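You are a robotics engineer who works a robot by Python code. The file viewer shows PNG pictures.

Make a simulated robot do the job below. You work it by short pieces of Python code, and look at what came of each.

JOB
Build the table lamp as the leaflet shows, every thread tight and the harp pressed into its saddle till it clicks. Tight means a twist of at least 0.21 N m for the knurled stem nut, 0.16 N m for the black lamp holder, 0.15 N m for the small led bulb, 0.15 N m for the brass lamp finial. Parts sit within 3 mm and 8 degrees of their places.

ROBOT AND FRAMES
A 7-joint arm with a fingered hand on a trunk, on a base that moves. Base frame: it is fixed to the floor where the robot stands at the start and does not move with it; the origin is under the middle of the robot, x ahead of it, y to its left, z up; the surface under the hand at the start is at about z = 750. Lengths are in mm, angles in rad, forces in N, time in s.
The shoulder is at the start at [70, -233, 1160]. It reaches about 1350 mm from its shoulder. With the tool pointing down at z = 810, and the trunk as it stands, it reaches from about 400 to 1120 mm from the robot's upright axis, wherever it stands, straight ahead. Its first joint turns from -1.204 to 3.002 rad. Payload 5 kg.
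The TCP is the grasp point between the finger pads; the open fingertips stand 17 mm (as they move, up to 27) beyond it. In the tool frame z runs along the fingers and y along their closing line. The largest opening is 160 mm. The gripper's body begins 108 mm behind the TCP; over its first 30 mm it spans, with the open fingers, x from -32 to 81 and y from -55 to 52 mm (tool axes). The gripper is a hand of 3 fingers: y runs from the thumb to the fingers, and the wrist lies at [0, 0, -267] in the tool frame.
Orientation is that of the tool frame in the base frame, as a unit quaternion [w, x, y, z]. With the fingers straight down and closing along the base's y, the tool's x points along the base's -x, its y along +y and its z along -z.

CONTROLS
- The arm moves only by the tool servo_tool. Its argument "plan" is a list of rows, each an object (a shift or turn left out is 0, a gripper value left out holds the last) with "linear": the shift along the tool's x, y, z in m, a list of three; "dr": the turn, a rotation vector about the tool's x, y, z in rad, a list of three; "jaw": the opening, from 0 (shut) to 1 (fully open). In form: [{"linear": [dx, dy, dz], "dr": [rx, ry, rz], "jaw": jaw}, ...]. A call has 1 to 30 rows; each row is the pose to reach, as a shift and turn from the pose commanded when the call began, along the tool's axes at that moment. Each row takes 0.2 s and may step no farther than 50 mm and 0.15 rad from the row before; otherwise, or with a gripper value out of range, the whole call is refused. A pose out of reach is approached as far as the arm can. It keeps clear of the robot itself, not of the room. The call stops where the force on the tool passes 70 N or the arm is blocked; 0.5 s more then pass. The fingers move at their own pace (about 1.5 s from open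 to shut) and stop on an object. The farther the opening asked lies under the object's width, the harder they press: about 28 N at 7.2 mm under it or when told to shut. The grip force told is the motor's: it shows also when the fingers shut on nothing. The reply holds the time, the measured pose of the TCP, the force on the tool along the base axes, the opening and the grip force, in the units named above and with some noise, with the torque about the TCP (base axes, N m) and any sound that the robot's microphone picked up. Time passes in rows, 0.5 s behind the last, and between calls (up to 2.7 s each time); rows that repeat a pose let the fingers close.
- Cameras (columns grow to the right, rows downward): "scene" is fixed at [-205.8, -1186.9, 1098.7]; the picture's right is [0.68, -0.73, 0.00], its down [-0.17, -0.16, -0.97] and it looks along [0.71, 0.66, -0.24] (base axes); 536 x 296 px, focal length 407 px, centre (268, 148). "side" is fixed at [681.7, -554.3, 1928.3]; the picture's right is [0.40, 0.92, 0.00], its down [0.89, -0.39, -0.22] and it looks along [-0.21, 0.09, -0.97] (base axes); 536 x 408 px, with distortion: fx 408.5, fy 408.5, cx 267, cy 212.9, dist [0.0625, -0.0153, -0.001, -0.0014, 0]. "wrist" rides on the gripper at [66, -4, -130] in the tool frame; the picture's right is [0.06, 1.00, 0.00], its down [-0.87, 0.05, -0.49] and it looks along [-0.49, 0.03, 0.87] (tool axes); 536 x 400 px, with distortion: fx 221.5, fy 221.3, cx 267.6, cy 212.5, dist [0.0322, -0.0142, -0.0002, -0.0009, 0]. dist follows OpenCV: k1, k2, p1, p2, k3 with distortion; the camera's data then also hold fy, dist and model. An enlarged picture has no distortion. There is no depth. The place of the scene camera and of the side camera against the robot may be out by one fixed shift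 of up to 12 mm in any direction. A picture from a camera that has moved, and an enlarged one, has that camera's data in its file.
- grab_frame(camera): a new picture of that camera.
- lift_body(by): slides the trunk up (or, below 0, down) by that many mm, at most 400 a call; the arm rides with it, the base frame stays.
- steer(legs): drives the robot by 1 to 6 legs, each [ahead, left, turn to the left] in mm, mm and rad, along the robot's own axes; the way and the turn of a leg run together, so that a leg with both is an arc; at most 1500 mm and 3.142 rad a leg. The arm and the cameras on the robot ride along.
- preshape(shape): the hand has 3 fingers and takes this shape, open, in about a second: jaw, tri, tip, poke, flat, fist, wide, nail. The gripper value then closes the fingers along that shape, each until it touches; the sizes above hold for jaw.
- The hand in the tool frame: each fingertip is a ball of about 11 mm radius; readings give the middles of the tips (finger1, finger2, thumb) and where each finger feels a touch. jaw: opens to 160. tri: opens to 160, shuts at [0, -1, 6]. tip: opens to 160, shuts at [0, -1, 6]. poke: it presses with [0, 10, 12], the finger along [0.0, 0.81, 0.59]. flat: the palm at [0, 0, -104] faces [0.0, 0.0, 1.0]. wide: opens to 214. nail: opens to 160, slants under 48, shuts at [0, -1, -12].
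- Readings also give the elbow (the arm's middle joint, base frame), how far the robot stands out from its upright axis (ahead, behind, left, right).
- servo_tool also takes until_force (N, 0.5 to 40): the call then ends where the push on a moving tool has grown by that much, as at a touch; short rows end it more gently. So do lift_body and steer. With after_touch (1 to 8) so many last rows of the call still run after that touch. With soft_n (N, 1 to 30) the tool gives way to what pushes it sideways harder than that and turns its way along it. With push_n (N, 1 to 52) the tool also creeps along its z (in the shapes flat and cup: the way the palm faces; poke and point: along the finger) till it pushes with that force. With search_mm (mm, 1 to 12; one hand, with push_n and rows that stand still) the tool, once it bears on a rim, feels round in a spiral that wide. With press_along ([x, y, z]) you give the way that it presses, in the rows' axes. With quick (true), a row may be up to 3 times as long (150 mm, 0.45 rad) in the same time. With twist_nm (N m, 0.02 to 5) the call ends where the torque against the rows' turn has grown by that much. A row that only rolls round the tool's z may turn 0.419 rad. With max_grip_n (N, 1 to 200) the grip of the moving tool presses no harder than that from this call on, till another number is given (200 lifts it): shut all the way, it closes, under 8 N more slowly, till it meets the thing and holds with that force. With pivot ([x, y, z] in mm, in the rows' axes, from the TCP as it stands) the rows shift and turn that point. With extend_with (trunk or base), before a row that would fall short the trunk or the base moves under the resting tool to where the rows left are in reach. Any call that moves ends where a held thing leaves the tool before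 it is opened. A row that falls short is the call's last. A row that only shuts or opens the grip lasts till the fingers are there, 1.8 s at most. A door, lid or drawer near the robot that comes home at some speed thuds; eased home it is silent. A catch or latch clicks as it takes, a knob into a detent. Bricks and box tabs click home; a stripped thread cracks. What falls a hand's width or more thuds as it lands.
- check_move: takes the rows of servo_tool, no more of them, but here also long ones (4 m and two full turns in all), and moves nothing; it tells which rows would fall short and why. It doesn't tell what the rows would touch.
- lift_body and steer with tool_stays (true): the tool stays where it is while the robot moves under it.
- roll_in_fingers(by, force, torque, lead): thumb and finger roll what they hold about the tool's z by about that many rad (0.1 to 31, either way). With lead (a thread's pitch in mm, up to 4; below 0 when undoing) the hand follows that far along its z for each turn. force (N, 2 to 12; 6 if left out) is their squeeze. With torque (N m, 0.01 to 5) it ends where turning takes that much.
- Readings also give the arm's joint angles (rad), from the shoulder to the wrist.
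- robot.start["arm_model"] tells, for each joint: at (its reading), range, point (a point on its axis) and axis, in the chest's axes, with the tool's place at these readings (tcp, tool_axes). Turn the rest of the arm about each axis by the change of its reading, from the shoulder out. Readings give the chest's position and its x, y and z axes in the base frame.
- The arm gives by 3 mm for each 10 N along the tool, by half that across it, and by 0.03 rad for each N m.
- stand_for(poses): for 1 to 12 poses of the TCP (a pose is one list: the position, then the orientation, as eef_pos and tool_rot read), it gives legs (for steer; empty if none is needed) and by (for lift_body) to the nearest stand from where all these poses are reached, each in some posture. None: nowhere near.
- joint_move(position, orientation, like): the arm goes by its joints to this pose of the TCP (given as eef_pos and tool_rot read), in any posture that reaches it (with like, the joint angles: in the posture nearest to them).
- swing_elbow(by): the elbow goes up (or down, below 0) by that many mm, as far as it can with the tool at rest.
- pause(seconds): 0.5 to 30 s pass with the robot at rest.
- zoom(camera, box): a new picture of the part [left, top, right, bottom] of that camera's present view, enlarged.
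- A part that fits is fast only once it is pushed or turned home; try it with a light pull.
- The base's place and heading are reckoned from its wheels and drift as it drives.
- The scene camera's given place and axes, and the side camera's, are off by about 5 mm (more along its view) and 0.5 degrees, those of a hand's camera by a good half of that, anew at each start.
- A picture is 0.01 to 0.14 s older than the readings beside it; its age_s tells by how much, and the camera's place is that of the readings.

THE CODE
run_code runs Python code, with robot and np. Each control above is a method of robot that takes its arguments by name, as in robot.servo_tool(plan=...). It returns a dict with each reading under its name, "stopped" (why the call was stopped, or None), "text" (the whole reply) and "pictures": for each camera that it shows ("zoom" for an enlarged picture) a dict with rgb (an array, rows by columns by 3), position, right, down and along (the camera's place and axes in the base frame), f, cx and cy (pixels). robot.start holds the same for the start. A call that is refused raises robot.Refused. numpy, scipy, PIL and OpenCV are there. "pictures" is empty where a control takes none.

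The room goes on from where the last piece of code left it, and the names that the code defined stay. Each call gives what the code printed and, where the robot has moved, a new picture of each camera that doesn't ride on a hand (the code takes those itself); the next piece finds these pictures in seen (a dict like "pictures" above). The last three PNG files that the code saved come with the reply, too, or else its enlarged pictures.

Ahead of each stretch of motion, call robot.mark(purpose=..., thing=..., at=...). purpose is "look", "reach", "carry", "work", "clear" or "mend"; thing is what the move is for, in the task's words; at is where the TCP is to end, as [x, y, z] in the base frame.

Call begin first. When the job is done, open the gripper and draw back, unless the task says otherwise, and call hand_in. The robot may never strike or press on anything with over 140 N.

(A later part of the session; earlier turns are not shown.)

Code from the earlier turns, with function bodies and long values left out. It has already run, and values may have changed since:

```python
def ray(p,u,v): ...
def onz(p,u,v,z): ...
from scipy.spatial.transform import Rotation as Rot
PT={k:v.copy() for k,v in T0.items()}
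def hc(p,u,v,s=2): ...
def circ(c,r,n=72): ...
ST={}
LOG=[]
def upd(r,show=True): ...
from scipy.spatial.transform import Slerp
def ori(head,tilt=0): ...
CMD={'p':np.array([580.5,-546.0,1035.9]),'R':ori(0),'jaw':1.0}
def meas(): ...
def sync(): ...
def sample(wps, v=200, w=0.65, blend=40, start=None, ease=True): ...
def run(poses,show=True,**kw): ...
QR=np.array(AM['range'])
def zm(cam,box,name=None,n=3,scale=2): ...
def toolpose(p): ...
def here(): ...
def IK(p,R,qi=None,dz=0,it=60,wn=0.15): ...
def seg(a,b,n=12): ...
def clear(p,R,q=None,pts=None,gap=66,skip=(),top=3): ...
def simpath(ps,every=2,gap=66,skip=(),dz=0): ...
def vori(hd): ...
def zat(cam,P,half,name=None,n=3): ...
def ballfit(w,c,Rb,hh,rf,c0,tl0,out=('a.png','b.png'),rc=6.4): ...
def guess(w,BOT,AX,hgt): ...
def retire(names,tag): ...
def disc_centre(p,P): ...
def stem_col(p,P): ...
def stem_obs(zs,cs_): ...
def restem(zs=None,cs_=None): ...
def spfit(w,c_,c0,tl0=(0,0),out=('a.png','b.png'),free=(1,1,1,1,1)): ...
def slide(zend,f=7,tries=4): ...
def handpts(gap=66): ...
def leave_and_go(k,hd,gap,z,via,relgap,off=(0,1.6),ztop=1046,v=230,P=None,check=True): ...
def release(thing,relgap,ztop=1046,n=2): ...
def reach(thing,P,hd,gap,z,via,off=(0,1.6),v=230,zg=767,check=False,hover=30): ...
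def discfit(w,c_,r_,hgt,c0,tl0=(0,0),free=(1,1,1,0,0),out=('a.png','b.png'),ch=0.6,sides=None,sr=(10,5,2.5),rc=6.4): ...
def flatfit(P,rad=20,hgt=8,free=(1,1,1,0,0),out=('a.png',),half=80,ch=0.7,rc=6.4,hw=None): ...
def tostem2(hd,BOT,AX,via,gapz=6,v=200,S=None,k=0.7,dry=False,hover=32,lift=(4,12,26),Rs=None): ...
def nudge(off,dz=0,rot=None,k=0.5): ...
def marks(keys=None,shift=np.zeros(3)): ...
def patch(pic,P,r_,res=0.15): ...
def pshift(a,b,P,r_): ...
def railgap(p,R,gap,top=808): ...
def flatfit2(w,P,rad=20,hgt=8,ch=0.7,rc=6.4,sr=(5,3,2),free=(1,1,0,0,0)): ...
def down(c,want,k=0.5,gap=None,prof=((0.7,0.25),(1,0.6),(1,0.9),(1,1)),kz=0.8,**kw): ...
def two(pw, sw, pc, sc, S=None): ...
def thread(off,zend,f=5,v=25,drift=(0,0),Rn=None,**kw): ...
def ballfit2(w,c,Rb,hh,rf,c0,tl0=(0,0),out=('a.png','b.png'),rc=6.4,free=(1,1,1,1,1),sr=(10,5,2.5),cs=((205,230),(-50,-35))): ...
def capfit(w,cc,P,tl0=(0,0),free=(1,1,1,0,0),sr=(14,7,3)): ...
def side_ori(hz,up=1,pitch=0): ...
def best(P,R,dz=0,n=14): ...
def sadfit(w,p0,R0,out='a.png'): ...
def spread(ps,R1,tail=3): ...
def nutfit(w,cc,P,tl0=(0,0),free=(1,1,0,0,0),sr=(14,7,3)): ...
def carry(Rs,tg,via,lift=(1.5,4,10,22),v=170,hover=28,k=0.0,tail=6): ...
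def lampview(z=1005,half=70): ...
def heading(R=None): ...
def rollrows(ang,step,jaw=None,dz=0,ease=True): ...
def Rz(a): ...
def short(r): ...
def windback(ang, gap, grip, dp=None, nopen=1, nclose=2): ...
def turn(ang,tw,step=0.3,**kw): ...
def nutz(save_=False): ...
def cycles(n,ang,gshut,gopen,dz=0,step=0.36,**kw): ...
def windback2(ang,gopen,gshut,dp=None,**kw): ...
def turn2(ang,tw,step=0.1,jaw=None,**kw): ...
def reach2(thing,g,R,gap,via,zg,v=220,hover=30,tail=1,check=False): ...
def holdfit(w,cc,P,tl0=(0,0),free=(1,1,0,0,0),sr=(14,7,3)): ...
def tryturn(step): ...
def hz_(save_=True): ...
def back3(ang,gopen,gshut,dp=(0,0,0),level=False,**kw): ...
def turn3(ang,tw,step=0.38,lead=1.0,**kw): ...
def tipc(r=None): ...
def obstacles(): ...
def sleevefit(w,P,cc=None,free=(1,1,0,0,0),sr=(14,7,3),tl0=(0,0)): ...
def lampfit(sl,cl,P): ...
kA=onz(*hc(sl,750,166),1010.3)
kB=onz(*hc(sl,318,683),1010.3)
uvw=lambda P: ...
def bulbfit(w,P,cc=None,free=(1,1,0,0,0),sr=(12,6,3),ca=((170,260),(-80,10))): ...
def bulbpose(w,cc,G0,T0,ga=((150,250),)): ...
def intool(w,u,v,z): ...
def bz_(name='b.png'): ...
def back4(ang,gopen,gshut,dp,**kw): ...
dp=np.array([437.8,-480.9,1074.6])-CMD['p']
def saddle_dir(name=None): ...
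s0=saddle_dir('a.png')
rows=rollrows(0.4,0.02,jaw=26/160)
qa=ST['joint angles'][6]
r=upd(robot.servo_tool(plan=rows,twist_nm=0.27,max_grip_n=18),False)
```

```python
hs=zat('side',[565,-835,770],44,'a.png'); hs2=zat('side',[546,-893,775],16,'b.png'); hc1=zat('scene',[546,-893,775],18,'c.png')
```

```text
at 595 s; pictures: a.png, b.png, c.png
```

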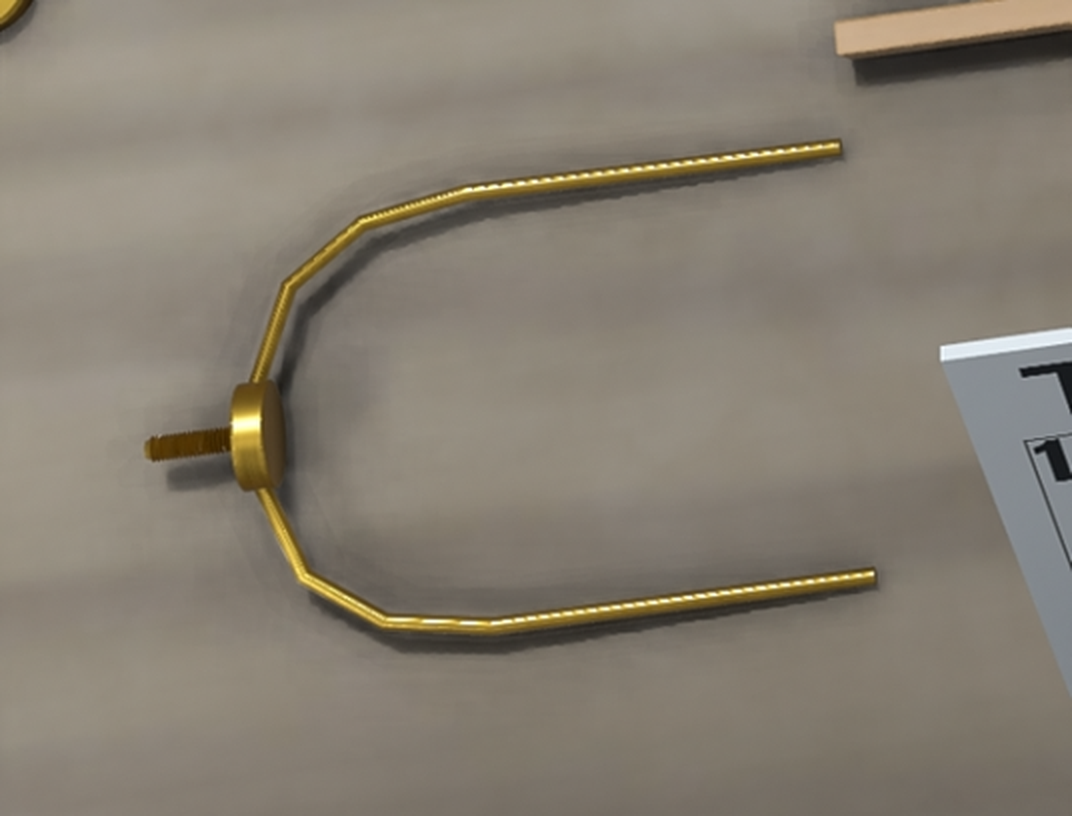

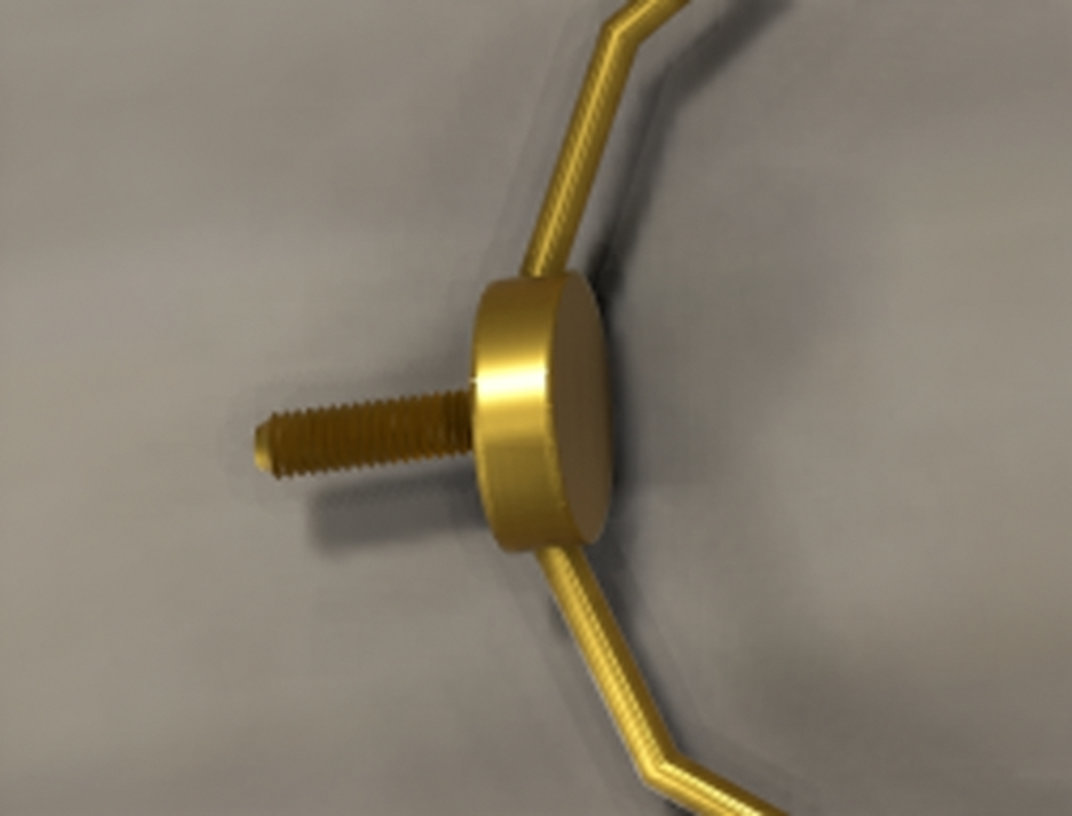

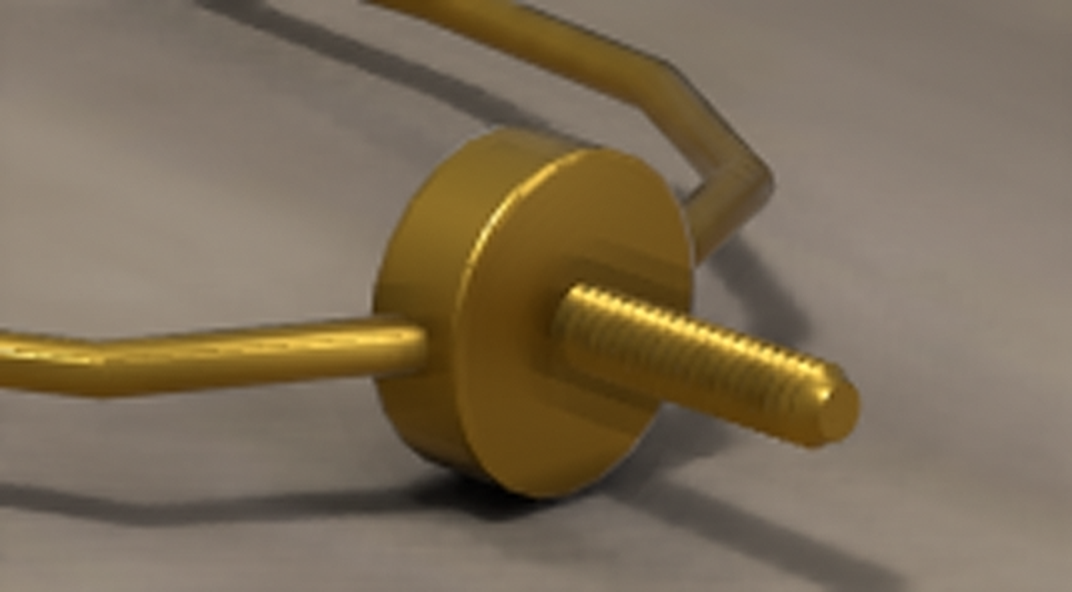

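```python
hc2=zat('scene',[565,-835,770],50,'b.png')
pts={'tip':(146,449),'l1':(841,147),'l2':(877,576),'a1':(468,191),'a2':(494,629),'b1':(361,221),'b2':(386,623),'c1':(288,286),'c2':(303,574),'d1':(260,384),'d2':(264,490)}
lm=(PT['harp_l1']+PT['harp_l2'])/2; hubc=np.array([546.3,-893.,774.3]); Zh=(hubc-lm); Zh/=np.linalg.norm(Zh); Xh=PT['harp_l2']-PT['harp_l1']; Xh-=Zh*(Xh@Zh); Xh/=np.linalg.norm(Xh); Nh=np.cross(Zh,Xh)
W={}
for k,(u_,v_) in pts.items():
    o,d=ray(*hc(hs,u_,v_)); W[k]=o+d*((lm-o)@Nh)/(d@Nh)
lm=(W['l1']+W['l2'])/2; Zh=W['tip']-lm; Zh/=np.linalg.norm(Zh); Xh=np.cross(Nh,Zh)
for k in W: print(k,W[k].round(1),np.round([(W[k]-lm)@Xh,(W[k]-lm)@Zh],1))
print(Zh,np.degrees(np.arctan2(Zh[1],Zh[0])),np.degrees(np.arcsin(Zh[2])))
def xup(hz,s=1):
    z=np.array([np.cos(np.radians(hz)),np.sin(np.radians(hz)),0]); x=np.array([0,0,1.0*s]); return np.stack([x,np.cross(z,x),z],1)
for leg,K,hzs in(('B',kB,(68,83,98,118)),('A',kA,(-12,-32,-62))):
    for hz in hzs:
        for s in(1,-1):
            o=[]
            for dz in(0,200,350):
                b=best(np.r_[K[:2],1070],xup(hz,s),dz,n=6); o.append(b[0][:3] if b else None)
            print(leg,hz,s,o)
```

```text
tip [ 539.3 -916.1  776.1] [  0. 158.]
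l1 [ 537.  -751.7  764.2] [-47.9   0.3]
l2 [ 629.3 -777.9  764.1] [47.9 -0.3]
a1 [ 513.5 -832.1  770.5] [-48.2  84.2]
a2 [ 606.4 -859.3  770.5] [48.6 84.5]
b1 [ 510.4 -856.2  772.4] [-44.4 108.3]
b2 [ 595.8 -880.5  772.3] [ 44.3 107.9]
c1 [ 517.7 -875.8  773.7] [-31.9 125.2]
c2 [ 578.6 -893.6  773.7] [ 31.4 125.3]
d1 [ 535.7 -888.6  774.2] [-11.1 132.5]
d2 [ 558.  -895.4  774.2] [ 12.2 132.8]
[-0.27758279 -0.95768847  0.07603022] -106.16405374931836 4.360418502046282
B 68 1 [(np.float64(0.34), np.int64(1), array([-0.8,  0.8,  1.4,  1.9, -1.1,  1. ,  2.5])), (np.float64(0.0), np.int64(7), array([ 0.9,  1.9, -2.1,  1.7,  1.2,  1. , -3. ])), (np.float64(0.34), np.int64(5), array([-0.8,  0.8,  0.8,  1.5, -1.1,  1. ,  1.8]))]
B 68 -1 [(np.float64(0.35), np.int64(2), array([ 1.2,  2.2, -1.7,  1.9,  0.6,  1.1,  0.1])), (np.float64(0.36), np.int64(2), array([ 1.8,  2.2, -2.2,  1.8, -0.1,  1.1, -0.5])), (np.float64(0.34), np.int64(5), array([-0.8,  0.8,  0.8,  1.5, -1.1,  1. , -1.3]))]
B 83 1 [(np.float64(0.41), np.int64(7), array([ 1.8,  2.1, -1.7,  1.8, -0.6,  1.4,  2.6])), (np.float64(0.18), np.int64(7), array([ 1.3,  1.9, -2.2,  1.5,  1.2,  1.3, -2.8])), (np.float64(0.04), np.int64(1), array([-1.1,  1.2,  0.6,  1.4, -0.3,  1.4,  2.2]))]
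B 83 -1 [(np.float64(0.48), np.int64(2), array([ 1.3,  2.1, -1.7,  1.7,  0.8,  1.3,  0.4])), (np.float64(0.43), np.int64(3), array([ 1.7,  2.1, -2.1,  1.6, -0.3,  1.4, -0.7])), (np.float64(0.19), np.int64(1), array([-1. ,  1.3,  0. ,  1.3,  1.2,  1.4,  0.3]))]
B 98 1 [(np.float64(0.34), np.int64(6), array([ 1.3,  2. , -1.5,  1.6, -0.8,  1.7,  2.2])), (np.float64(0.16), np.int64(6), array([-0.8,  1.2,  0.5,  1.4,  1.3,  1.8, -2.3])), (np.float64(0.28), np.int64(6), array([-0.8,  1.5,  0. ,  1.3, -0.8,  1.7,  1.5]))]
B 98 -1 [(np.float64(0.36), np.int64(6), array([ 1.5,  2. , -1.6,  1.7, -0.3,  1.6, -0.5])), (np.float64(0.37), np.int64(6), array([ 1.6,  1.9, -2.2,  1.5,  0.2,  1.6, -0.4])), (np.float64(0.27), np.int64(1), array([-0.9,  1.5,  0.1,  1.3, -0.8,  1.7, -1.6]))]
B 118 1 [(np.float64(0.01), np.int64(6), array([ 2.1,  1.9, -2.1,  1.5,  0.4,  2. , -2.8])), (np.float64(0.08), np.int64(6), array([ 1.3,  1.7, -2. ,  1.4,  0.3,  1.9,  2.7])), None]
B 118 -1 [(np.float64(0.05), np.int64(6), array([ 1.5,  1.9, -1.7,  1.5,  0.2,  2. , -0. ])), (np.float64(0.08), np.int64(6), array([-0.2,  1.8, -0.7,  1.4, -0.3,  1.9, -1.2])), (np.float64(0.1), np.int64(6), array([ 1.4,  1.5, -2.4,  1.2, -0. ,  1.9, -1. ]))]
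A -12 1 [None, None, (np.float64(0.2), np.int64(4), array([-0.7, -0.2,  0.7,  2.3,  0. , -0.1,  1.8]))]
A -12 -1 [None, None, (np.float64(0.22), np.int64(5), array([-0.9,  0.8, -0.1,  2.3,  1.3, -0.2, -1.1]))]
A -32 1 [None, None, None]
A -32 -1 [None, None, (np.float64(0.21), np.int64(4), array([-0.6,  0.3, -0. ,  2.3,  1.2, -0.2, -1.5]))]
A -62 1 [None, (np.float64(0.07), np.int64(4), array([-0.1, -0.2,  0.2,  2.4,  1.2, -0.1,  0.8])), None]
A -62 -1 [None, (np.float64(0.07), np.int64(4), array([-0.1, -0.2,  0.2,  2.4,  1.2, -0.1, -2.3])), (np.float64(0.2), np.int64(2), array([-0.2, -0.2,  0.2,  2.2,  1.2,  0. , -1.9]))]
at 595 s; pictures: b.png
```

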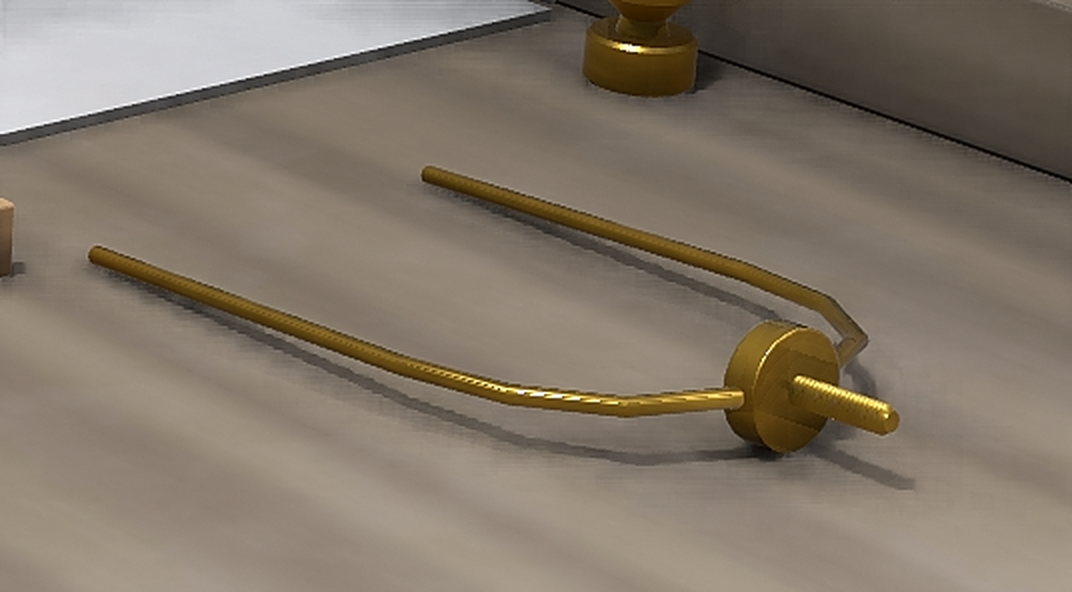

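```python
_ob4=obstacles
def obstacles():
    O=_ob4(); S=PT['stem1']; O['globe']=(np.array([[S[0],S[1],1084.]]),22.6); O['stand']=(np.array([[353.5,-759.8,772.]]),17)
    O['stem']=(np.concatenate([O['stem'][0],circ([S[0],S[1],1042],18,16),circ([S[0],S[1],1025],18,16)]),3)
    return O
HV=np.array([(-48,0),(-48,84.3),(-44.4,108.1),(-31.6,125.2),(-11.6,132.6),(11.6,132.6),(31.6,125.2),(44.4,108.1),(48,84.3),(48,0)])
HW=np.concatenate([seg(np.array([a[0],0,a[1]]),np.array([b[0],0,b[1]]),max(2,int(np.hypot(*(a-b))/6))) for a,b in zip(HV[:-1],HV[1:])]+[seg(np.array([0,0,130.]),np.array([0,0,158.]),6),circ([0,0,133],10,12)])
def harp_in_tool(th,s=1,Zg=64.,zw=-5.):
    # columns: harp X (from gripped leg to the other), Y, Z (towards the stud) in the tool frame
    t=-s; X=np.array([0,t*np.cos(th),np.sin(th)]); Z=np.array([s,0,0.]); Rh=np.stack([X,np.cross(Z,X),Z],1)
    return np.array([0,0,zw])+48*X-Zg*Z,Rh
def hclear(p,R,o,Rh,skip=('hub','harpw')):
    Wp=(HW@Rh.T+o)@R.T+p; out=[]
    for k,(Q,r_) in obstacles().items():
        if k in skip: continue
        out.append((round(float((np.linalg.norm(Wp[:,None]-Q[None],axis=2)-2-r_).min())),k))
    return sorted(out)[:2]
def simh(ps,o,Rh,q,dz,every=3,gap=5):
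    for i,(p,R,j) in enumerate(ps):
        q,e,pts=IK(p,R,q,dz=dz,it=20,wn=0.1); m=np.minimum(q-QR[:,0],QR[:,1]-q)
        if i%every==0 or i==len(ps)-1: print(i,p.round(0),f'e{e:.0f} m{m.min():.2f} j{m.argmin()+1}',q.round(1),pts[3].round(0),clear(p,R,q,pts,gap,('hub','harpw'),2),hclear(p,R,o,Rh))
    return q
print(QR)
th=np.radians(55)
for s,hd0 in((1,74),(-1,-106)):
  for dz in(0,180):
    print('s',s,'dz',dz); o,Rh=harp_in_tool(th,s); R0=ori(hd0,0); P0=np.array([560,-822,845.+dz]); Rf=xup(28+55,s)
    q,e,_=IK(P0,R0,np.r_[ST['joint angles'][:6],-0.95 if s==1 else 2.2],dz=dz)
    Pf=np.r_[(kA+kB)[:2]/2,1018.]-Rf@o; d28=np.array([np.cos(np.radians(28)),np.sin(np.radians(28)),0])
    sg=-1 if s==1 else 1
    Ra=ori(hd0+sg*85,0); Rb=Rot.from_matrix(ori(hd0+sg*160,0)); Rb=Slerp([0,1],Rot.concatenate([Rb,Rot.from_matrix(Rf)]))(0.25).as_matrix()
    ps=sample([([500,-800,1040+dz*0.2],Ra),([440,-720,1100],Rb),(Pf-70*d28+[0,0,45],Rf),(Pf,Rf)],start=(P0,R0,0),v=150,w=0.68)
    simh(ps,o,Rh,q,dz,4)
```

```text
[[-1.15192  2.96706]
 [-0.40143  2.56563]
 [-2.56563  2.56563]
 [ 0.03491  2.51327]
 [-1.46608  1.46608]
 [-2.00713  2.00713]
 [-3.00197  3.00197]]
s 1 dz 0
0 [ 557. -821.  855.] e0 m0.48 j5 [ 0.1  2.  -0.8  1.4 -1.   0.6 -1. ] [ 170. -692. 1382.] [(78, 'leaflet'), (92, 'table')] [(79, 'finial'), (97, 'leaflet')]
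4 [ 535. -813.  925.] e0 m0.41 j5 [ 0.2  2.1 -0.8  1.5 -1.1  0.6 -0.5] [ 135. -685. 1423.] [(84, 'leaflet'), (155, 'wrail')] [(82, 'leaflet'), (110, 'finial')]
8 [ 513. -805.  996.] e0 m0.36 j5 [ 0.3  2.2 -0.8  1.5 -1.1  0.6  0. ] [ 106. -668. 1466.] [(86, 'leaflet'), (171, 'strut0.2')] [(93, 'leaflet'), (172, 'strut0.2')]
12 [ 491. -788. 1049.] e0 m0.28 j2 [ 0.2  2.3 -0.8  1.5 -1.1  0.8  0.5] [  95. -646. 1501.] [(96, 'leaflet'), (187, 'strut0.2')] [(120, 'leaflet'), (208, 'stand')]
16 [ 468. -757. 1072.] e0 m0.25 j2 [ 0.2  2.3 -0.8  1.5 -1.2  1.   1. ] [  86. -637. 1515.] [(110, 'leaflet'), (200, 'strut0.2')] [(144, 'leaflet'), (184, 'sock')]
20 [ 445. -726. 1095.] e0 m0.23 j2 [ 0.4  2.3 -0.9  1.5 -1.1  1.1  1.5] [  37. -653. 1511.] [(136, 'leaflet'), (202, 'sock')] [(130, 'globe'), (141, 'stem')]
24 [ 425. -659. 1110.] e0 m0.29 j2 [ 0.6  2.3 -1.   1.6 -1.1  1.4  1.7] [ -11. -700. 1452.] [(150, 'globe'), (156, 'leaflet')] [(86, 'globe'), (103, 'stem')]
28 [ 406. -582. 1122.] e0 m0.38 j5 [ 1.4  2.2 -1.3  1.7 -1.1  1.5  2.1] [ -91. -777. 1227.] [(89, 'globe'), (108, 'stem')] [(59, 'globe'), (64, 'stem')]
32 [ 451. -523. 1089.] e0 m0.42 j2 [ 2.   2.1 -1.7  1.7 -1.   1.3  2.4] [ -63. -772. 1050.] [(18, 'globe'), (40, 'stem')] [(15, 'sock'), (24, 'globe')]
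33 [ 460. -517. 1082.] e0 m0.43 j2 [ 2.   2.1 -1.7  1.7 -1.   1.3  2.4] [ -55. -772. 1047.] [(12, 'globe'), (34, 'stem')] [(5, 'sock'), (23, 'globe')]
s 1 dz 180
0 [ 557. -821. 1028.] e0 m0.49 j5 [ 0.1  2.  -0.8  1.4 -1.   0.5 -1. ] [ 171. -693. 1558.] [(100, 'leaflet'), (130, 'wall')] [(58, 'leaflet'), (138, 'strut0.2')]
4 [ 535. -813. 1046.] e0 m0.44 j5 [ 0.2  2.  -0.9  1.5 -1.   0.5 -0.5] [ 143. -700. 1568.] [(101, 'leaflet'), (164, 'wall')] [(71, 'leaflet'), (164, 'strut0.2')]
8 [ 513. -805. 1065.] e0 m0.42 j5 [ 0.3  2.1 -0.9  1.5 -1.   0.5  0.1] [ 117. -703. 1582.] [(103, 'leaflet'), (196, 'strut0.2')] [(100, 'leaflet'), (195, 'strut0.2')]
12 [ 491. -788. 1080.] e0 m0.39 j5 [ 0.3  2.1 -0.9  1.6 -1.1  0.6  0.6] [ 104. -701. 1593.] [(110, 'leaflet'), (203, 'strut0.2')] [(129, 'leaflet'), (224, 'strut0.2')]
16 [ 468. -757. 1089.] e0 m0.39 j5 [ 0.4  2.1 -1.   1.6 -1.1  0.7  1.1] [  90. -703. 1596.] [(119, 'leaflet'), (209, 'strut0.2')] [(149, 'leaflet'), (190, 'sock')]
20 [ 445. -726. 1098.] e0 m0.41 j2 [ 0.6  2.2 -1.1  1.6 -1.   0.8  1.6] [  41. -720. 1585.] [(138, 'leaflet'), (203, 'globe')] [(130, 'globe'), (142, 'stem')]
24 [ 425. -659. 1110.] e0 m0.44 j2 [ 0.8  2.1 -1.3  1.6 -0.9  1.2  1.8] [  -2. -749. 1527.] [(150, 'globe'), (156, 'leaflet')] [(86, 'globe'), (103, 'stem')]
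28 [ 406. -582. 1122.] e0 m0.44 j2 [ 1.4  2.1 -1.7  1.7 -0.8  1.4  2. ] [ -69. -781. 1377.] [(89, 'globe'), (108, 'stem')] [(59, 'globe'), (64, 'stem')]
32 [ 451. -523. 1089.] e0 m0.45 j2 [ 1.9  2.1 -2.   1.7 -0.8  1.4  2.2] [ -53. -775. 1242.] [(18, 'globe'), (40, 'stem')] [(15, 'sock'), (24, 'globe')]
33 [ 460. -517. 1082.] e0 m0.47 j2 [ 1.9  2.1 -2.1  1.6 -0.8  1.3  2.2] [ -43. -774. 1236.] [(12, 'globe'), (34, 'stem')] [(5, 'sock'), (23, 'globe')]
s -1 dz 0
0 [ 557. -821.  855.] e0 m0.49 j5 [ 0.1  2.  -0.8  1.4 -1.   0.6  2. ] [ 171. -691. 1384.] [(52, 'leaflet'), (92, 'table')] [(87, 'finial'), (96, 'wrail')]
4 [ 535. -813.  925.] e0 m0.39 j2 [ 0.1  2.2 -0.9  1.5 -0.9  0.7  1.5] [ 153. -656. 1457.] [(72, 'leaflet'), (146, 'strut0.2')] [(84, 'wrail'), (109, 'leaflet')]
8 [ 514. -805.  995.] e0 m0.26 j2 [ 0.1  2.3 -0.9  1.5 -0.8  0.8  1. ] [ 130. -622. 1514.] [(73, 'leaflet'), (166, 'strut0.2')] [(100, 'leaflet'), (142, 'wrail')]
12 [ 492. -789. 1048.] e0 m0.18 j2 [ 0.2  2.4 -0.9  1.6 -0.8  0.8  0.5] [  82. -614. 1542.] [(100, 'leaflet'), (190, 'strut0.2')] [(67, 'leaflet'), (143, 'strut0.2')]
16 [ 470. -760. 1070.] e0 m0.17 j2 [ 0.4  2.4 -1.   1.7 -0.8  0.8 -0. ] [  14. -640. 1530.] [(136, 'leaflet'), (198, 'sock')] [(59, 'leaflet'), (140, 'strut0.2')]
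20 [ 448. -731. 1092.] e0 m0.16 j2 [ 0.5  2.4 -1.   1.7 -0.9  1.  -0.6] [ -19. -653. 1519.] [(146, 'leaflet'), (187, 'globe')] [(119, 'sock'), (138, 'globe')]
24 [ 429. -673. 1108.] e0 m0.23 j2 [ 0.7  2.3 -1.1  1.7 -0.9  1.2 -0.8] [ -71. -706. 1442.] [(154, 'globe'), (155, 'leaflet')] [(75, 'globe'), (91, 'stem')]
28 [ 410. -599. 1119.] e0 m0.33 j2 [ 1.3  2.2 -1.3  1.7 -0.9  1.4 -0.7] [-121. -767. 1264.] [(104, 'globe'), (125, 'stem')] [(53, 'globe'), (68, 'stem')]
32 [ 429. -534. 1105.] e0 m0.38 j2 [ 1.8  2.2 -1.6  1.8 -0.8  1.4 -0.6] [ -99. -775. 1084.] [(35, 'globe'), (56, 'stem')] [(35, 'globe'), (37, 'stem')]
34 [ 460. -517. 1082.] e0 m0.43 j2 [ 1.9  2.1 -1.7  1.8 -0.8  1.3 -0.6] [ -70. -776. 1075.] [(16, 'globe'), (25, 'stem')] [(5, 'sock'), (23, 'globe')]
s -1 dz 180
0 [ 557. -821. 1028.] e0 m0.50 j5 [ 0.1  2.  -0.8  1.4 -1.   0.5  2. ] [ 172. -692. 1560.] [(95, 'leaflet'), (138, 'wall')] [(54, 'leaflet'), (129, 'strut0.2')]
4 [ 535. -813. 1046.] e0 m0.45 j2 [ 0.1  2.1 -0.9  1.5 -0.8  0.6  1.5] [ 164. -672. 1606.] [(82, 'leaflet'), (163, 'wall')] [(62, 'leaflet'), (123, 'strut0.2')]
8 [ 514. -805. 1064.] e0 m0.37 j2 [ 0.1  2.2 -0.9  1.6 -0.7  0.6  1.1] [ 154. -652. 1643.] [(98, 'leaflet'), (194, 'strut0.2')] [(83, 'leaflet'), (159, 'strut0.2')]
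12 [ 492. -789. 1079.] e0 m0.31 j2 [ 0.1  2.3 -1.   1.7 -0.6  0.6  0.6] [ 123. -646. 1669.] [(114, 'leaflet'), (206, 'strut0.2')] [(62, 'leaflet'), (149, 'strut0.2')]
16 [ 470. -760. 1088.] e0 m0.27 j2 [ 0.3  2.3 -1.1  1.7 -0.5  0.7  0.1] [  70. -658. 1675.] [(144, 'leaflet'), (206, 'sock')] [(70, 'leaflet'), (151, 'strut0.2')]
20 [ 448. -731. 1097.] e0 m0.25 j2 [ 0.3  2.3 -1.2  1.8 -0.4  0.8 -0.4] [  44. -664. 1675.] [(149, 'leaflet'), (188, 'globe')] [(121, 'sock'), (138, 'globe')]
24 [ 429. -673. 1108.] e0 m0.30 j2 [ 0.6  2.3 -1.4  1.7 -0.3  1.  -0.6] [ -15. -710. 1614.] [(154, 'globe'), (155, 'leaflet')] [(75, 'globe'), (91, 'stem')]
28 [ 410. -599. 1119.] e0 m0.38 j2 [ 1.1  2.2 -1.7  1.7 -0.1  1.3 -0.5] [ -79. -766. 1470.] [(104, 'globe'), (125, 'stem')] [(53, 'globe'), (68, 'stem')]
32 [ 429. -534. 1105.] e0 m0.44 j2 [ 1.6  2.1 -2.   1.7 -0.   1.4 -0.5] [ -76. -782. 1321.] [(35, 'globe'), (56, 'stem')] [(35, 'globe'), (37, 'stem')]
34 [ 460. -517. 1082.] e0 m0.49 j3 [ 1.6  2.1 -2.1  1.7 -0.   1.4 -0.5] [ -42. -782. 1305.] [(16, 'globe'), (25, 'stem')] [(5, 'sock'), (23, 'globe')]
at 595 s; pictures: none, as the robot has not moved
```

```python
zm('side',[0,60,200,400],'a.png',n=1)
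LEG=W['l1']+(W['a1']-W['l1'])*63/84.2; print(LEG)
ld=(W['a1']-W['l1']); hdL=np.degrees(np.arctan2(-ld[1],-ld[0])); print(hdL)
Rg=ori(hdL,-3)@Rot.from_euler('x',-0.8,degrees=True).as_matrix(); print(Rg.round(3))
g=np.r_[LEG[:2],779.]-Rg@[0,-0.7,0]
sv=dict(CMD); CMD['p']=CMD['p']+[0,0,48]
ps=sample([([445,-600,1122],None,40),([500,-780,940],None,24),(g+[0,0,55],None,20),(g,None,20)],v=230,blend=60); ps=spread(ps,Rg,2); CMD.update(sv)
simpath(ps,2)
```

```text
[ 519.39805268 -811.84848144  768.93208569]
73.65371032282331
[[-0.281 -0.959 -0.028]
 [-0.958  0.282 -0.046]
 [ 0.052  0.014 -0.999]]
0 [ 440. -505. 1119.] e0 m0.17 j2 [ 0.4  2.4 -0.4  2.1 -1.2  0.7 -0.7] [  18. -627. 1544.] [(18, 'globe'), (72, 'stem'), (109, 'sock')]
2 [ 447. -592. 1112.] e0 m0.16 j2 [ 0.4  2.4 -0.6  1.9 -1.2  0.7 -0.9] [  12. -626. 1545.] [(68, 'globe'), (97, 'stem'), (118, 'sock')]
4 [ 463. -660. 1061.] e0 m0.21 j2 [ 0.4  2.4 -0.7  1.8 -1.2  0.6 -0.9] [  37. -642. 1524.] [(93, 'leaflet'), (119, 'sock'), (120, 'globe')]
6 [ 483. -723.  997.] e0 m0.29 j2 [ 0.3  2.3 -0.8  1.7 -1.1  0.6 -1. ] [  72. -659. 1493.] [(55, 'leaflet'), (142, 'strut0.2'), (155, 'sock')]
8 [ 501. -779.  929.] e0 m0.38 j2 [ 0.3  2.2 -0.9  1.6 -1.   0.5 -1. ] [ 111. -675. 1454.] [(74, 'leaflet'), (157, 'wrail'), (158, 'harpw')]
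10 [ 516. -808.  845.] e0 m0.49 j2 [ 0.2  2.1 -0.9  1.5 -1.   0.5 -1. ] [ 148. -691. 1402.] [(74, 'harpw'), (82, 'table'), (83, 'wrail')]
12 [ 519. -812.  779.] e0 m0.57 j5 [ 0.2  2.  -0.9  1.5 -0.9  0.4 -1. ] [ 166. -702. 1363.] [(15, 'harpw'), (16, 'table'), (43, 'wrail')]
at 595 s; pictures: a.png
```

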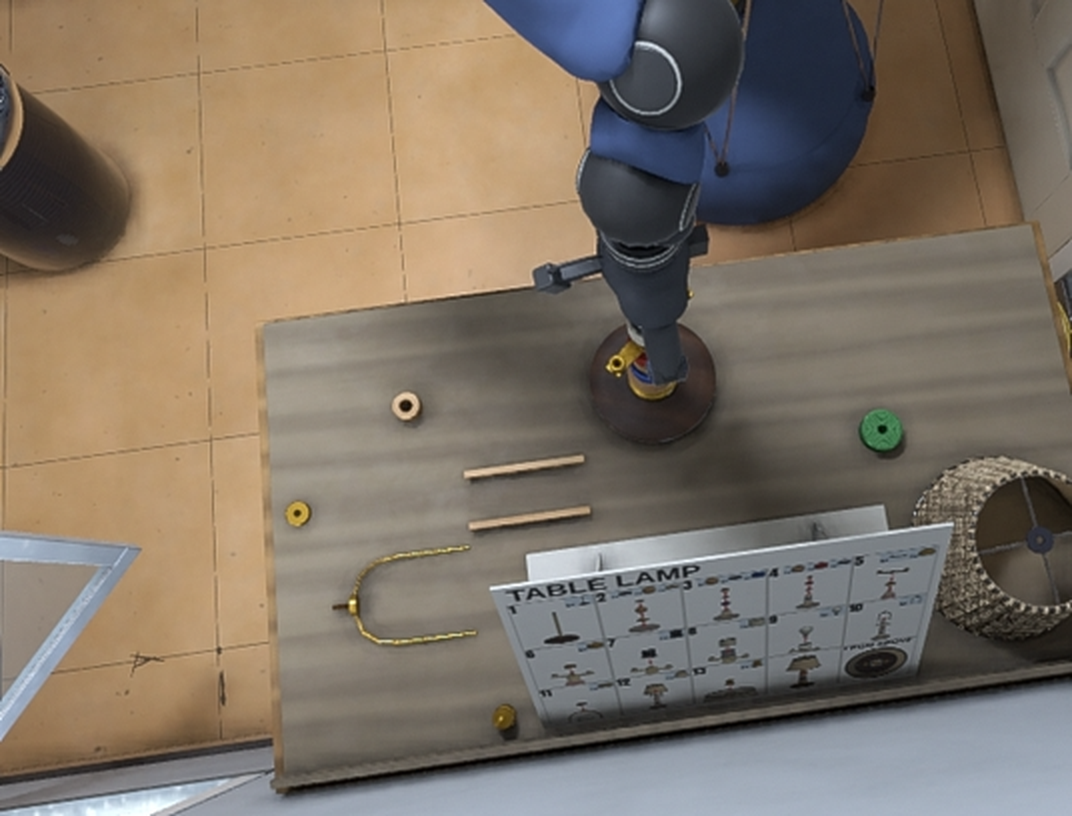

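```python
sync(); p0=CMD['p'].copy(); R0=CMD['R']
robot.mark(purpose='clear',thing='small led bulb',at=[float(p0[0]),float(p0[1]),1120.])
r=run([(p0,R0,46/160),(p0+[0,0,1],R0,52/160)]+[(p0+[0,0,z],R0,52/160) for z in(9,26,43,50)])
print(r.get('heard'))
p,Rh=here(); CMD['R']=Rh
ps=sample([([445,-600,1122],None,40),([495,-780,940],None,24),(g+[0,0,55],None,20),(g,None,20)],v=230,blend=60); ps=spread(ps,Rg,2)+[(g,Rg,20/160)]*2
robot.mark(purpose='reach',thing='harp',at=[float(g[0]),float(g[1]),762.5])
r=run(ps); print((here()[0]-g).round(1))
w=zm('wrist',[170,110,370,290],'a.png'); cc=zat('scene',[520,-812,775],30,'b.png'); sl=zat('side',[438,-480,1040],36,'c.png')
```

```text
clock: 597.2 | eef_pos: [436.6, -479.6, 1121.1] | tool_rot: [0.002, -0.645, 0.764, 0.001] | force: [0.5, 0.5, 0.6] | wrist_torque: [-0.02, -0.02, -0.01] | finger_gap: 50.7 | gripper_force: 0.1 | fingertips: [[15.4, 36.6, -9.0], [-15.7, 37.2, -9.2], [0.1, -37.7, -10.6]] | elbow: [17.7, -627.4, 1541.4] | joints allow a turn about the tool's z of: [3.665, -2.269]
None
clock: 600.4 | eef_pos: [521.4, -811.6, 779.8] | tool_rot: [-0.024, -0.6, 0.799, -0.01] | force: [-0.7, 0.4, 0.5] | mean force: [0.02, 0.04, -0.18] | wrist_torque: [-0.01, 0.03, 0.01] | finger_gap: 19.5 | gripper_force: 0.1 | fingertips: [[14.8, 20.3, -12.2], [-15.3, 20.3, -11.5], [-0.1, -22.4, -12.9]] | elbow: [149.1, -712.1, 1350.1] | joints allow a turn about the tool's z of: [4.189, -2.967]
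[2.6 1.9 2.2]
at 600 s; pictures: scene, side, a.png, b.png, c.png
```

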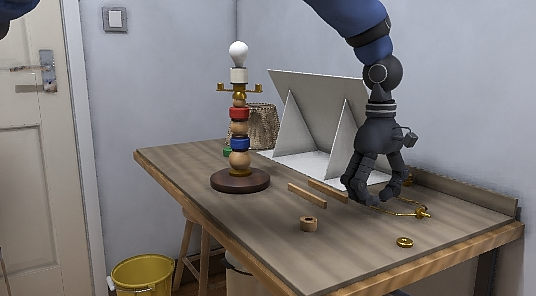

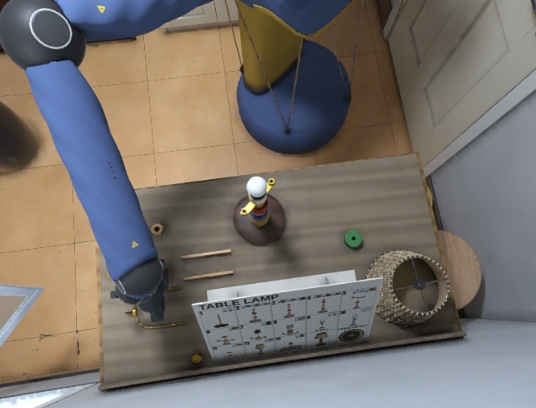

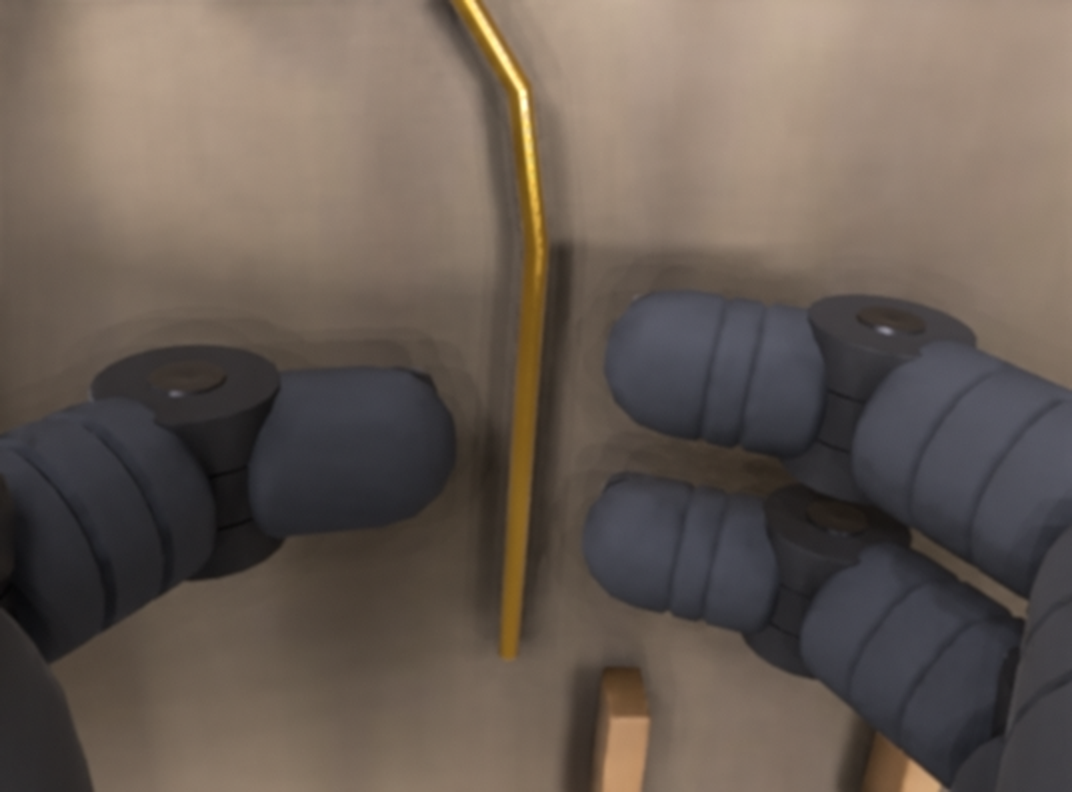

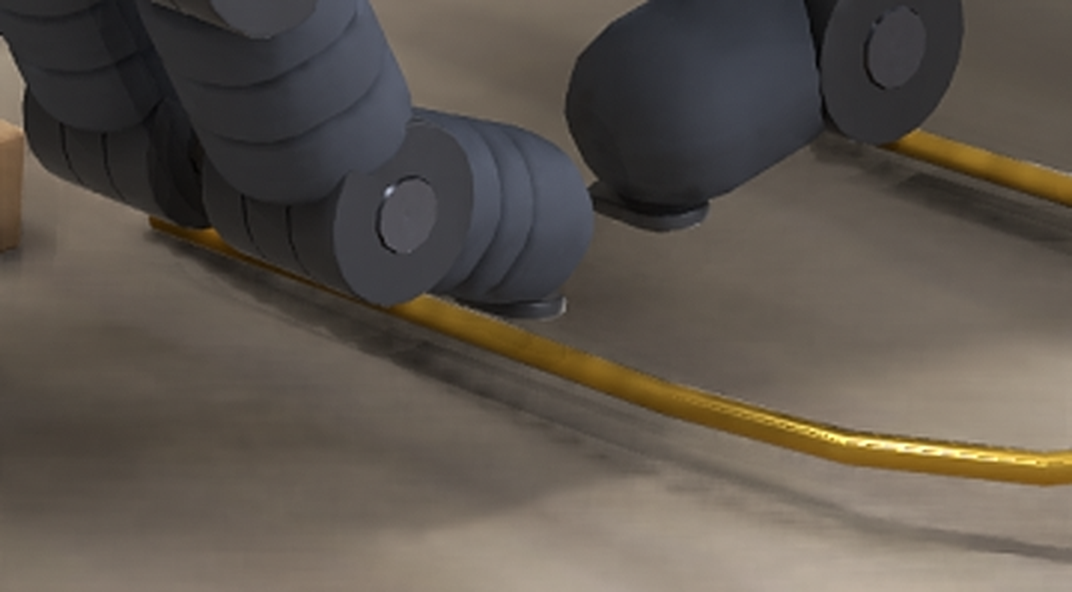

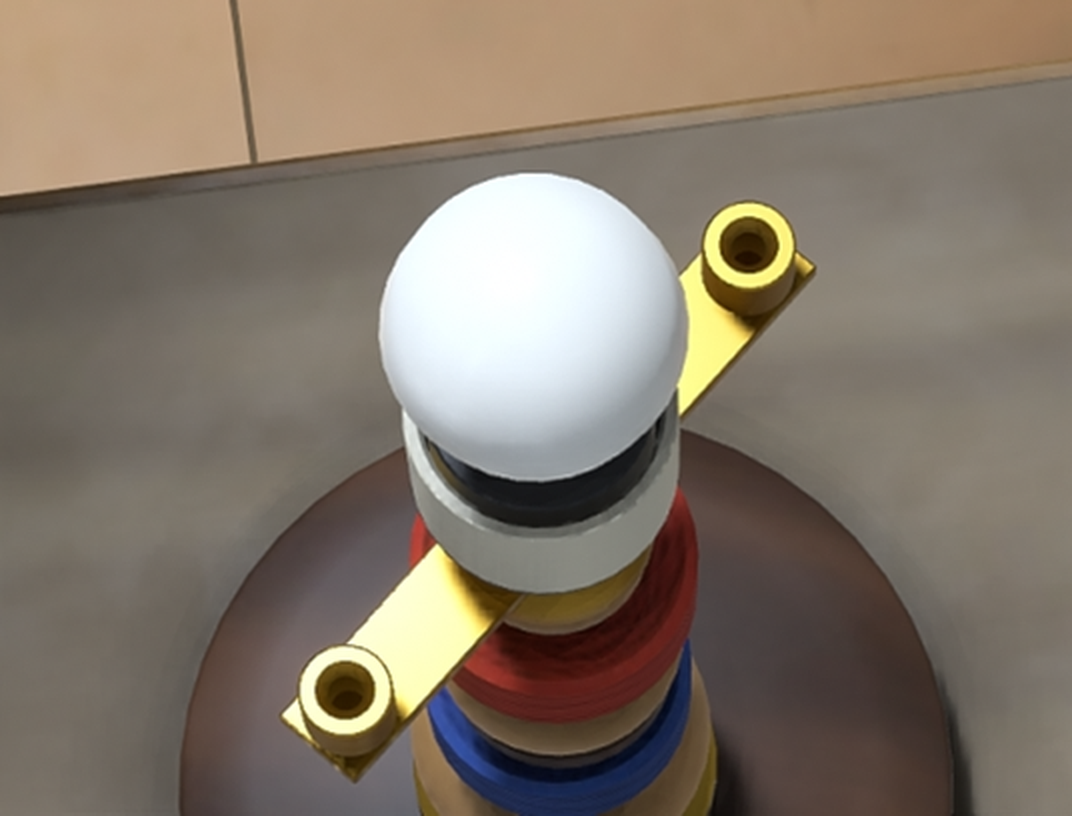

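```python
p,R=toolpose(w)
A=onz(*hc(w,510,657),764.2); B=onz(*hc(w,537,250),770.5); print(A.round(1),B.round(1),np.linalg.norm(A-B),(R.T@(A-p)).round(1),(R.T@(B-p)).round(1))
kA=onz(*hc(sl,749,245),1010.3); kB=onz(*hc(sl,345,689),1010.3); d=kB-kA; SAD=np.degrees(np.arctan2(d[1],d[0])); print(kA.round(1),kB.round(1),(kA+kB)/2,np.linalg.norm(d),SAD)
PT['stem1'][:2]=((kA+kB)/2)[:2]+[-0.3,-0.3]
print([(l['clock'],l['finger_gap'],l.get('fingertips')) for l in LOG if l.get('shape')=='nail' and l['finger_gap']<12][:6])
```

```text
[ 537.4 -749.3  764.2] [ 514.3 -831.3  770.5] 85.48627210286162 [-62.2   0.8  14.9] [23.2  0.3 12.8]
[ 418.6 -435.9 1010.3] [ 459.9 -522.2 1010.3] [ 439.2471492 -479.0797979 1010.3      ] 95.6895778050284 -64.42033217772887
[(119.8, 2.8, [[15.5, 4.5, -14.8], [-14.9, 10.0, -13.5], [0.3, -13.0, -16.0]]), (291.7, 11.6, [[15.3, 18.3, -11.6], [-14.9, 14.0, -12.3], [-0.4, -17.7, -12.4]]), (293.2, 10.2, [[15.1, 17.6, -11.1], [-14.3, 13.2, -11.5], [-0.4, -17.7, -12.4]]), (298.7, 10.0, [[14.7, 18.0, -11.9], [-14.3, 13.2, -11.5], [-0.4, -17.7, -12.4]]), (299.8, 10.0, [[14.7, 18.0, -11.9], [-14.3, 13.2, -11.5], [-0.4, -17.7, -12.4]]), (300.3, 10.0, [[14.7, 18.0, -11.9], [-14.3, 13.2, -11.5], [-0.4, -17.7, -12.4]])]
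at 600 s; pictures: none, as the robot has not moved
```

```python
R=CMD['R']; j=CMD['jaw']; p,_=here(); e=p-CMD['p']; d=R@[0,1.3,0]+0.4*e*[1,1,0]; d[2]=0; print(e,d)
p1=CMD['p']+d
ps=[(p1+[0,0,-z],R,j) for z in(4,9,13,15.5,17,18.5,20)]
r=run(ps,until_force=2.5); print(here()[0],r.get('touch'))
w=zm('wrist',[170,110,370,290],'a.png'); cc=zat('scene',[520,-812,770],30,'b.png')
```

```text
[2.63048324 1.87808151 2.19136242] [-0.19486945  1.11798315  0.        ]
clock: 602.3 | eef_pos: [521.5, -809.9, 760.7] | tool_rot: [-0.023, -0.6, 0.799, -0.01] | force: [0.4, -0.4, 2.1] | wrist_torque: [0.04, 0.03, -0.05] | finger_gap: 20.5 | gripper_force: 0.1 | fingertips: [[14.8, 20.3, -12.2], [-15.3, 20.3, -11.5], [-0.1, -22.4, -12.9]] | touch: [-, [-21.0, 13.7, -1.2], [-0.8, -22.3, -1.0]] | elbow: [153.2, -717.0, 1338.4] | joints allow a turn about the tool's z of: [4.189, -2.967]
[ 520.8217683  -809.36659333  761.55859222] [None, [-21.0, 13.7, -1.2], [-0.8, -22.3, -1.0]]
at 602 s; pictures: scene, side, a.png, b.png
```

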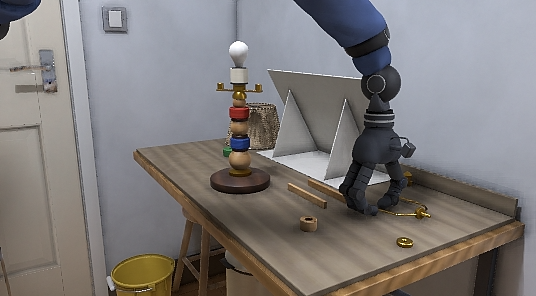

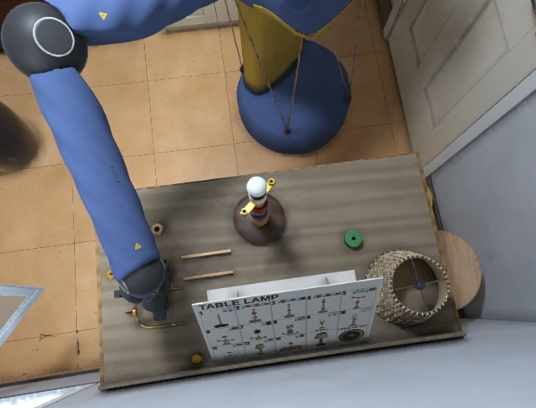

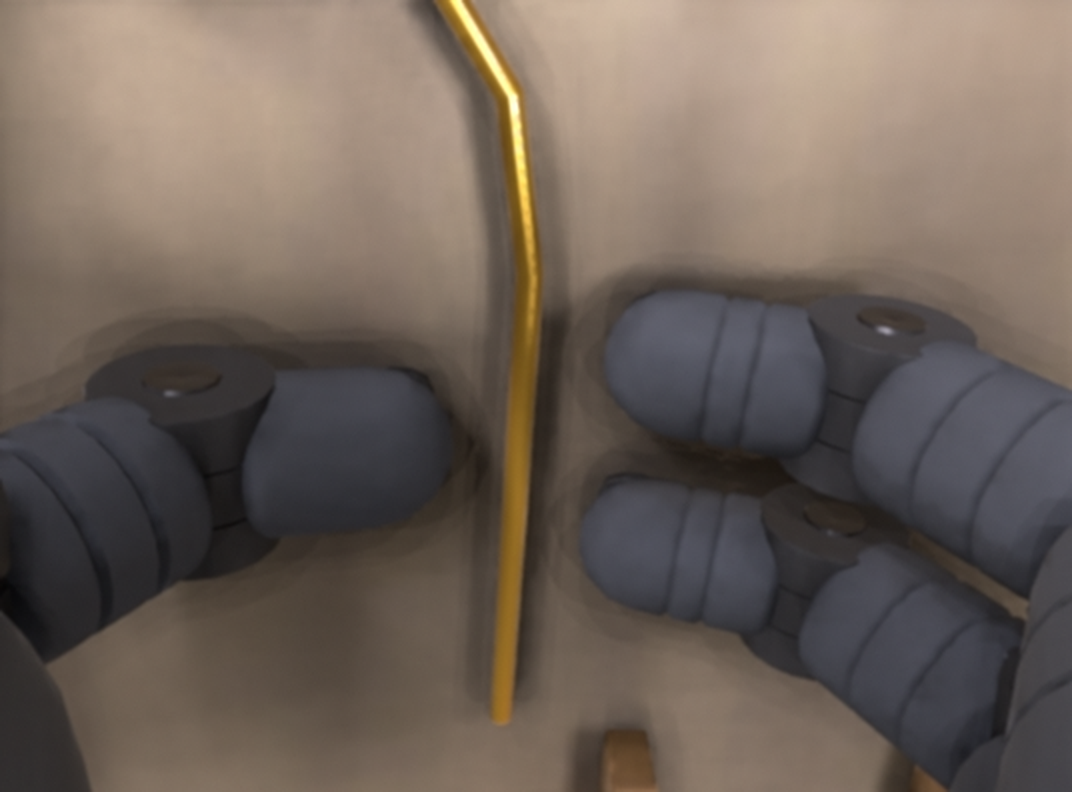

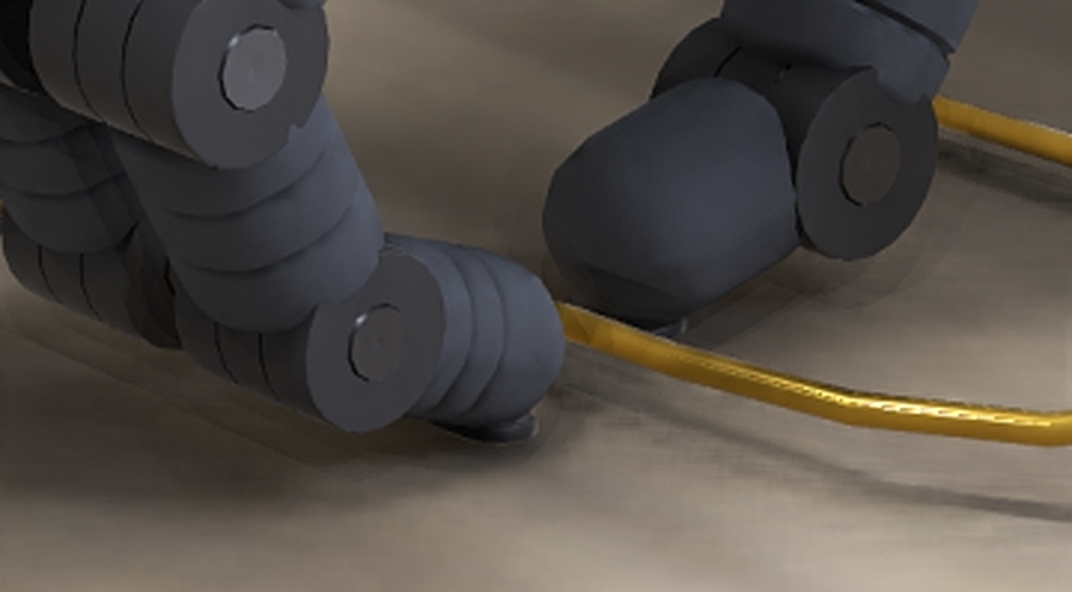

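```python
r=run([(CMD['p'],CMD['R'],0.)]*3,max_grip_n=4); print(r.get('touch'))
w=zm('wrist',[170,110,370,290],'a.png'); cc=zat('scene',[530,-830,770],45,'b.png')
```

```text
clock: 603.4 | eef_pos: [521.6, -809.5, 761.0] | tool_rot: [-0.023, -0.6, 0.799, -0.01] | force: [-2.3, 0.7, 4.5] | mean force: [-0.77, 0.02, 2.42] | wrist_torque: [0.05, 0.01, -0.03] | finger_gap: 0.1 | gripper_force: 3.1 | fingertips: [[15.3, 8.4, -11.3], [-14.4, 9.0, -11.7], [0.2, -12.8, -13.2]] | touch: [[14.5, 1.3, -7.8], [-17.5, 6.9, -3.6], [0.3, -5.0, -7.8]] | elbow: [153.7, -718.2, 1338.0] | joints allow a turn about the tool's z of: [4.189, -2.967]
[[14.5, 1.3, -7.8], [-17.5, 6.9, -3.6], [0.3, -5.0, -7.8]]
at 603 s; pictures: scene, side, a.png, b.png
```

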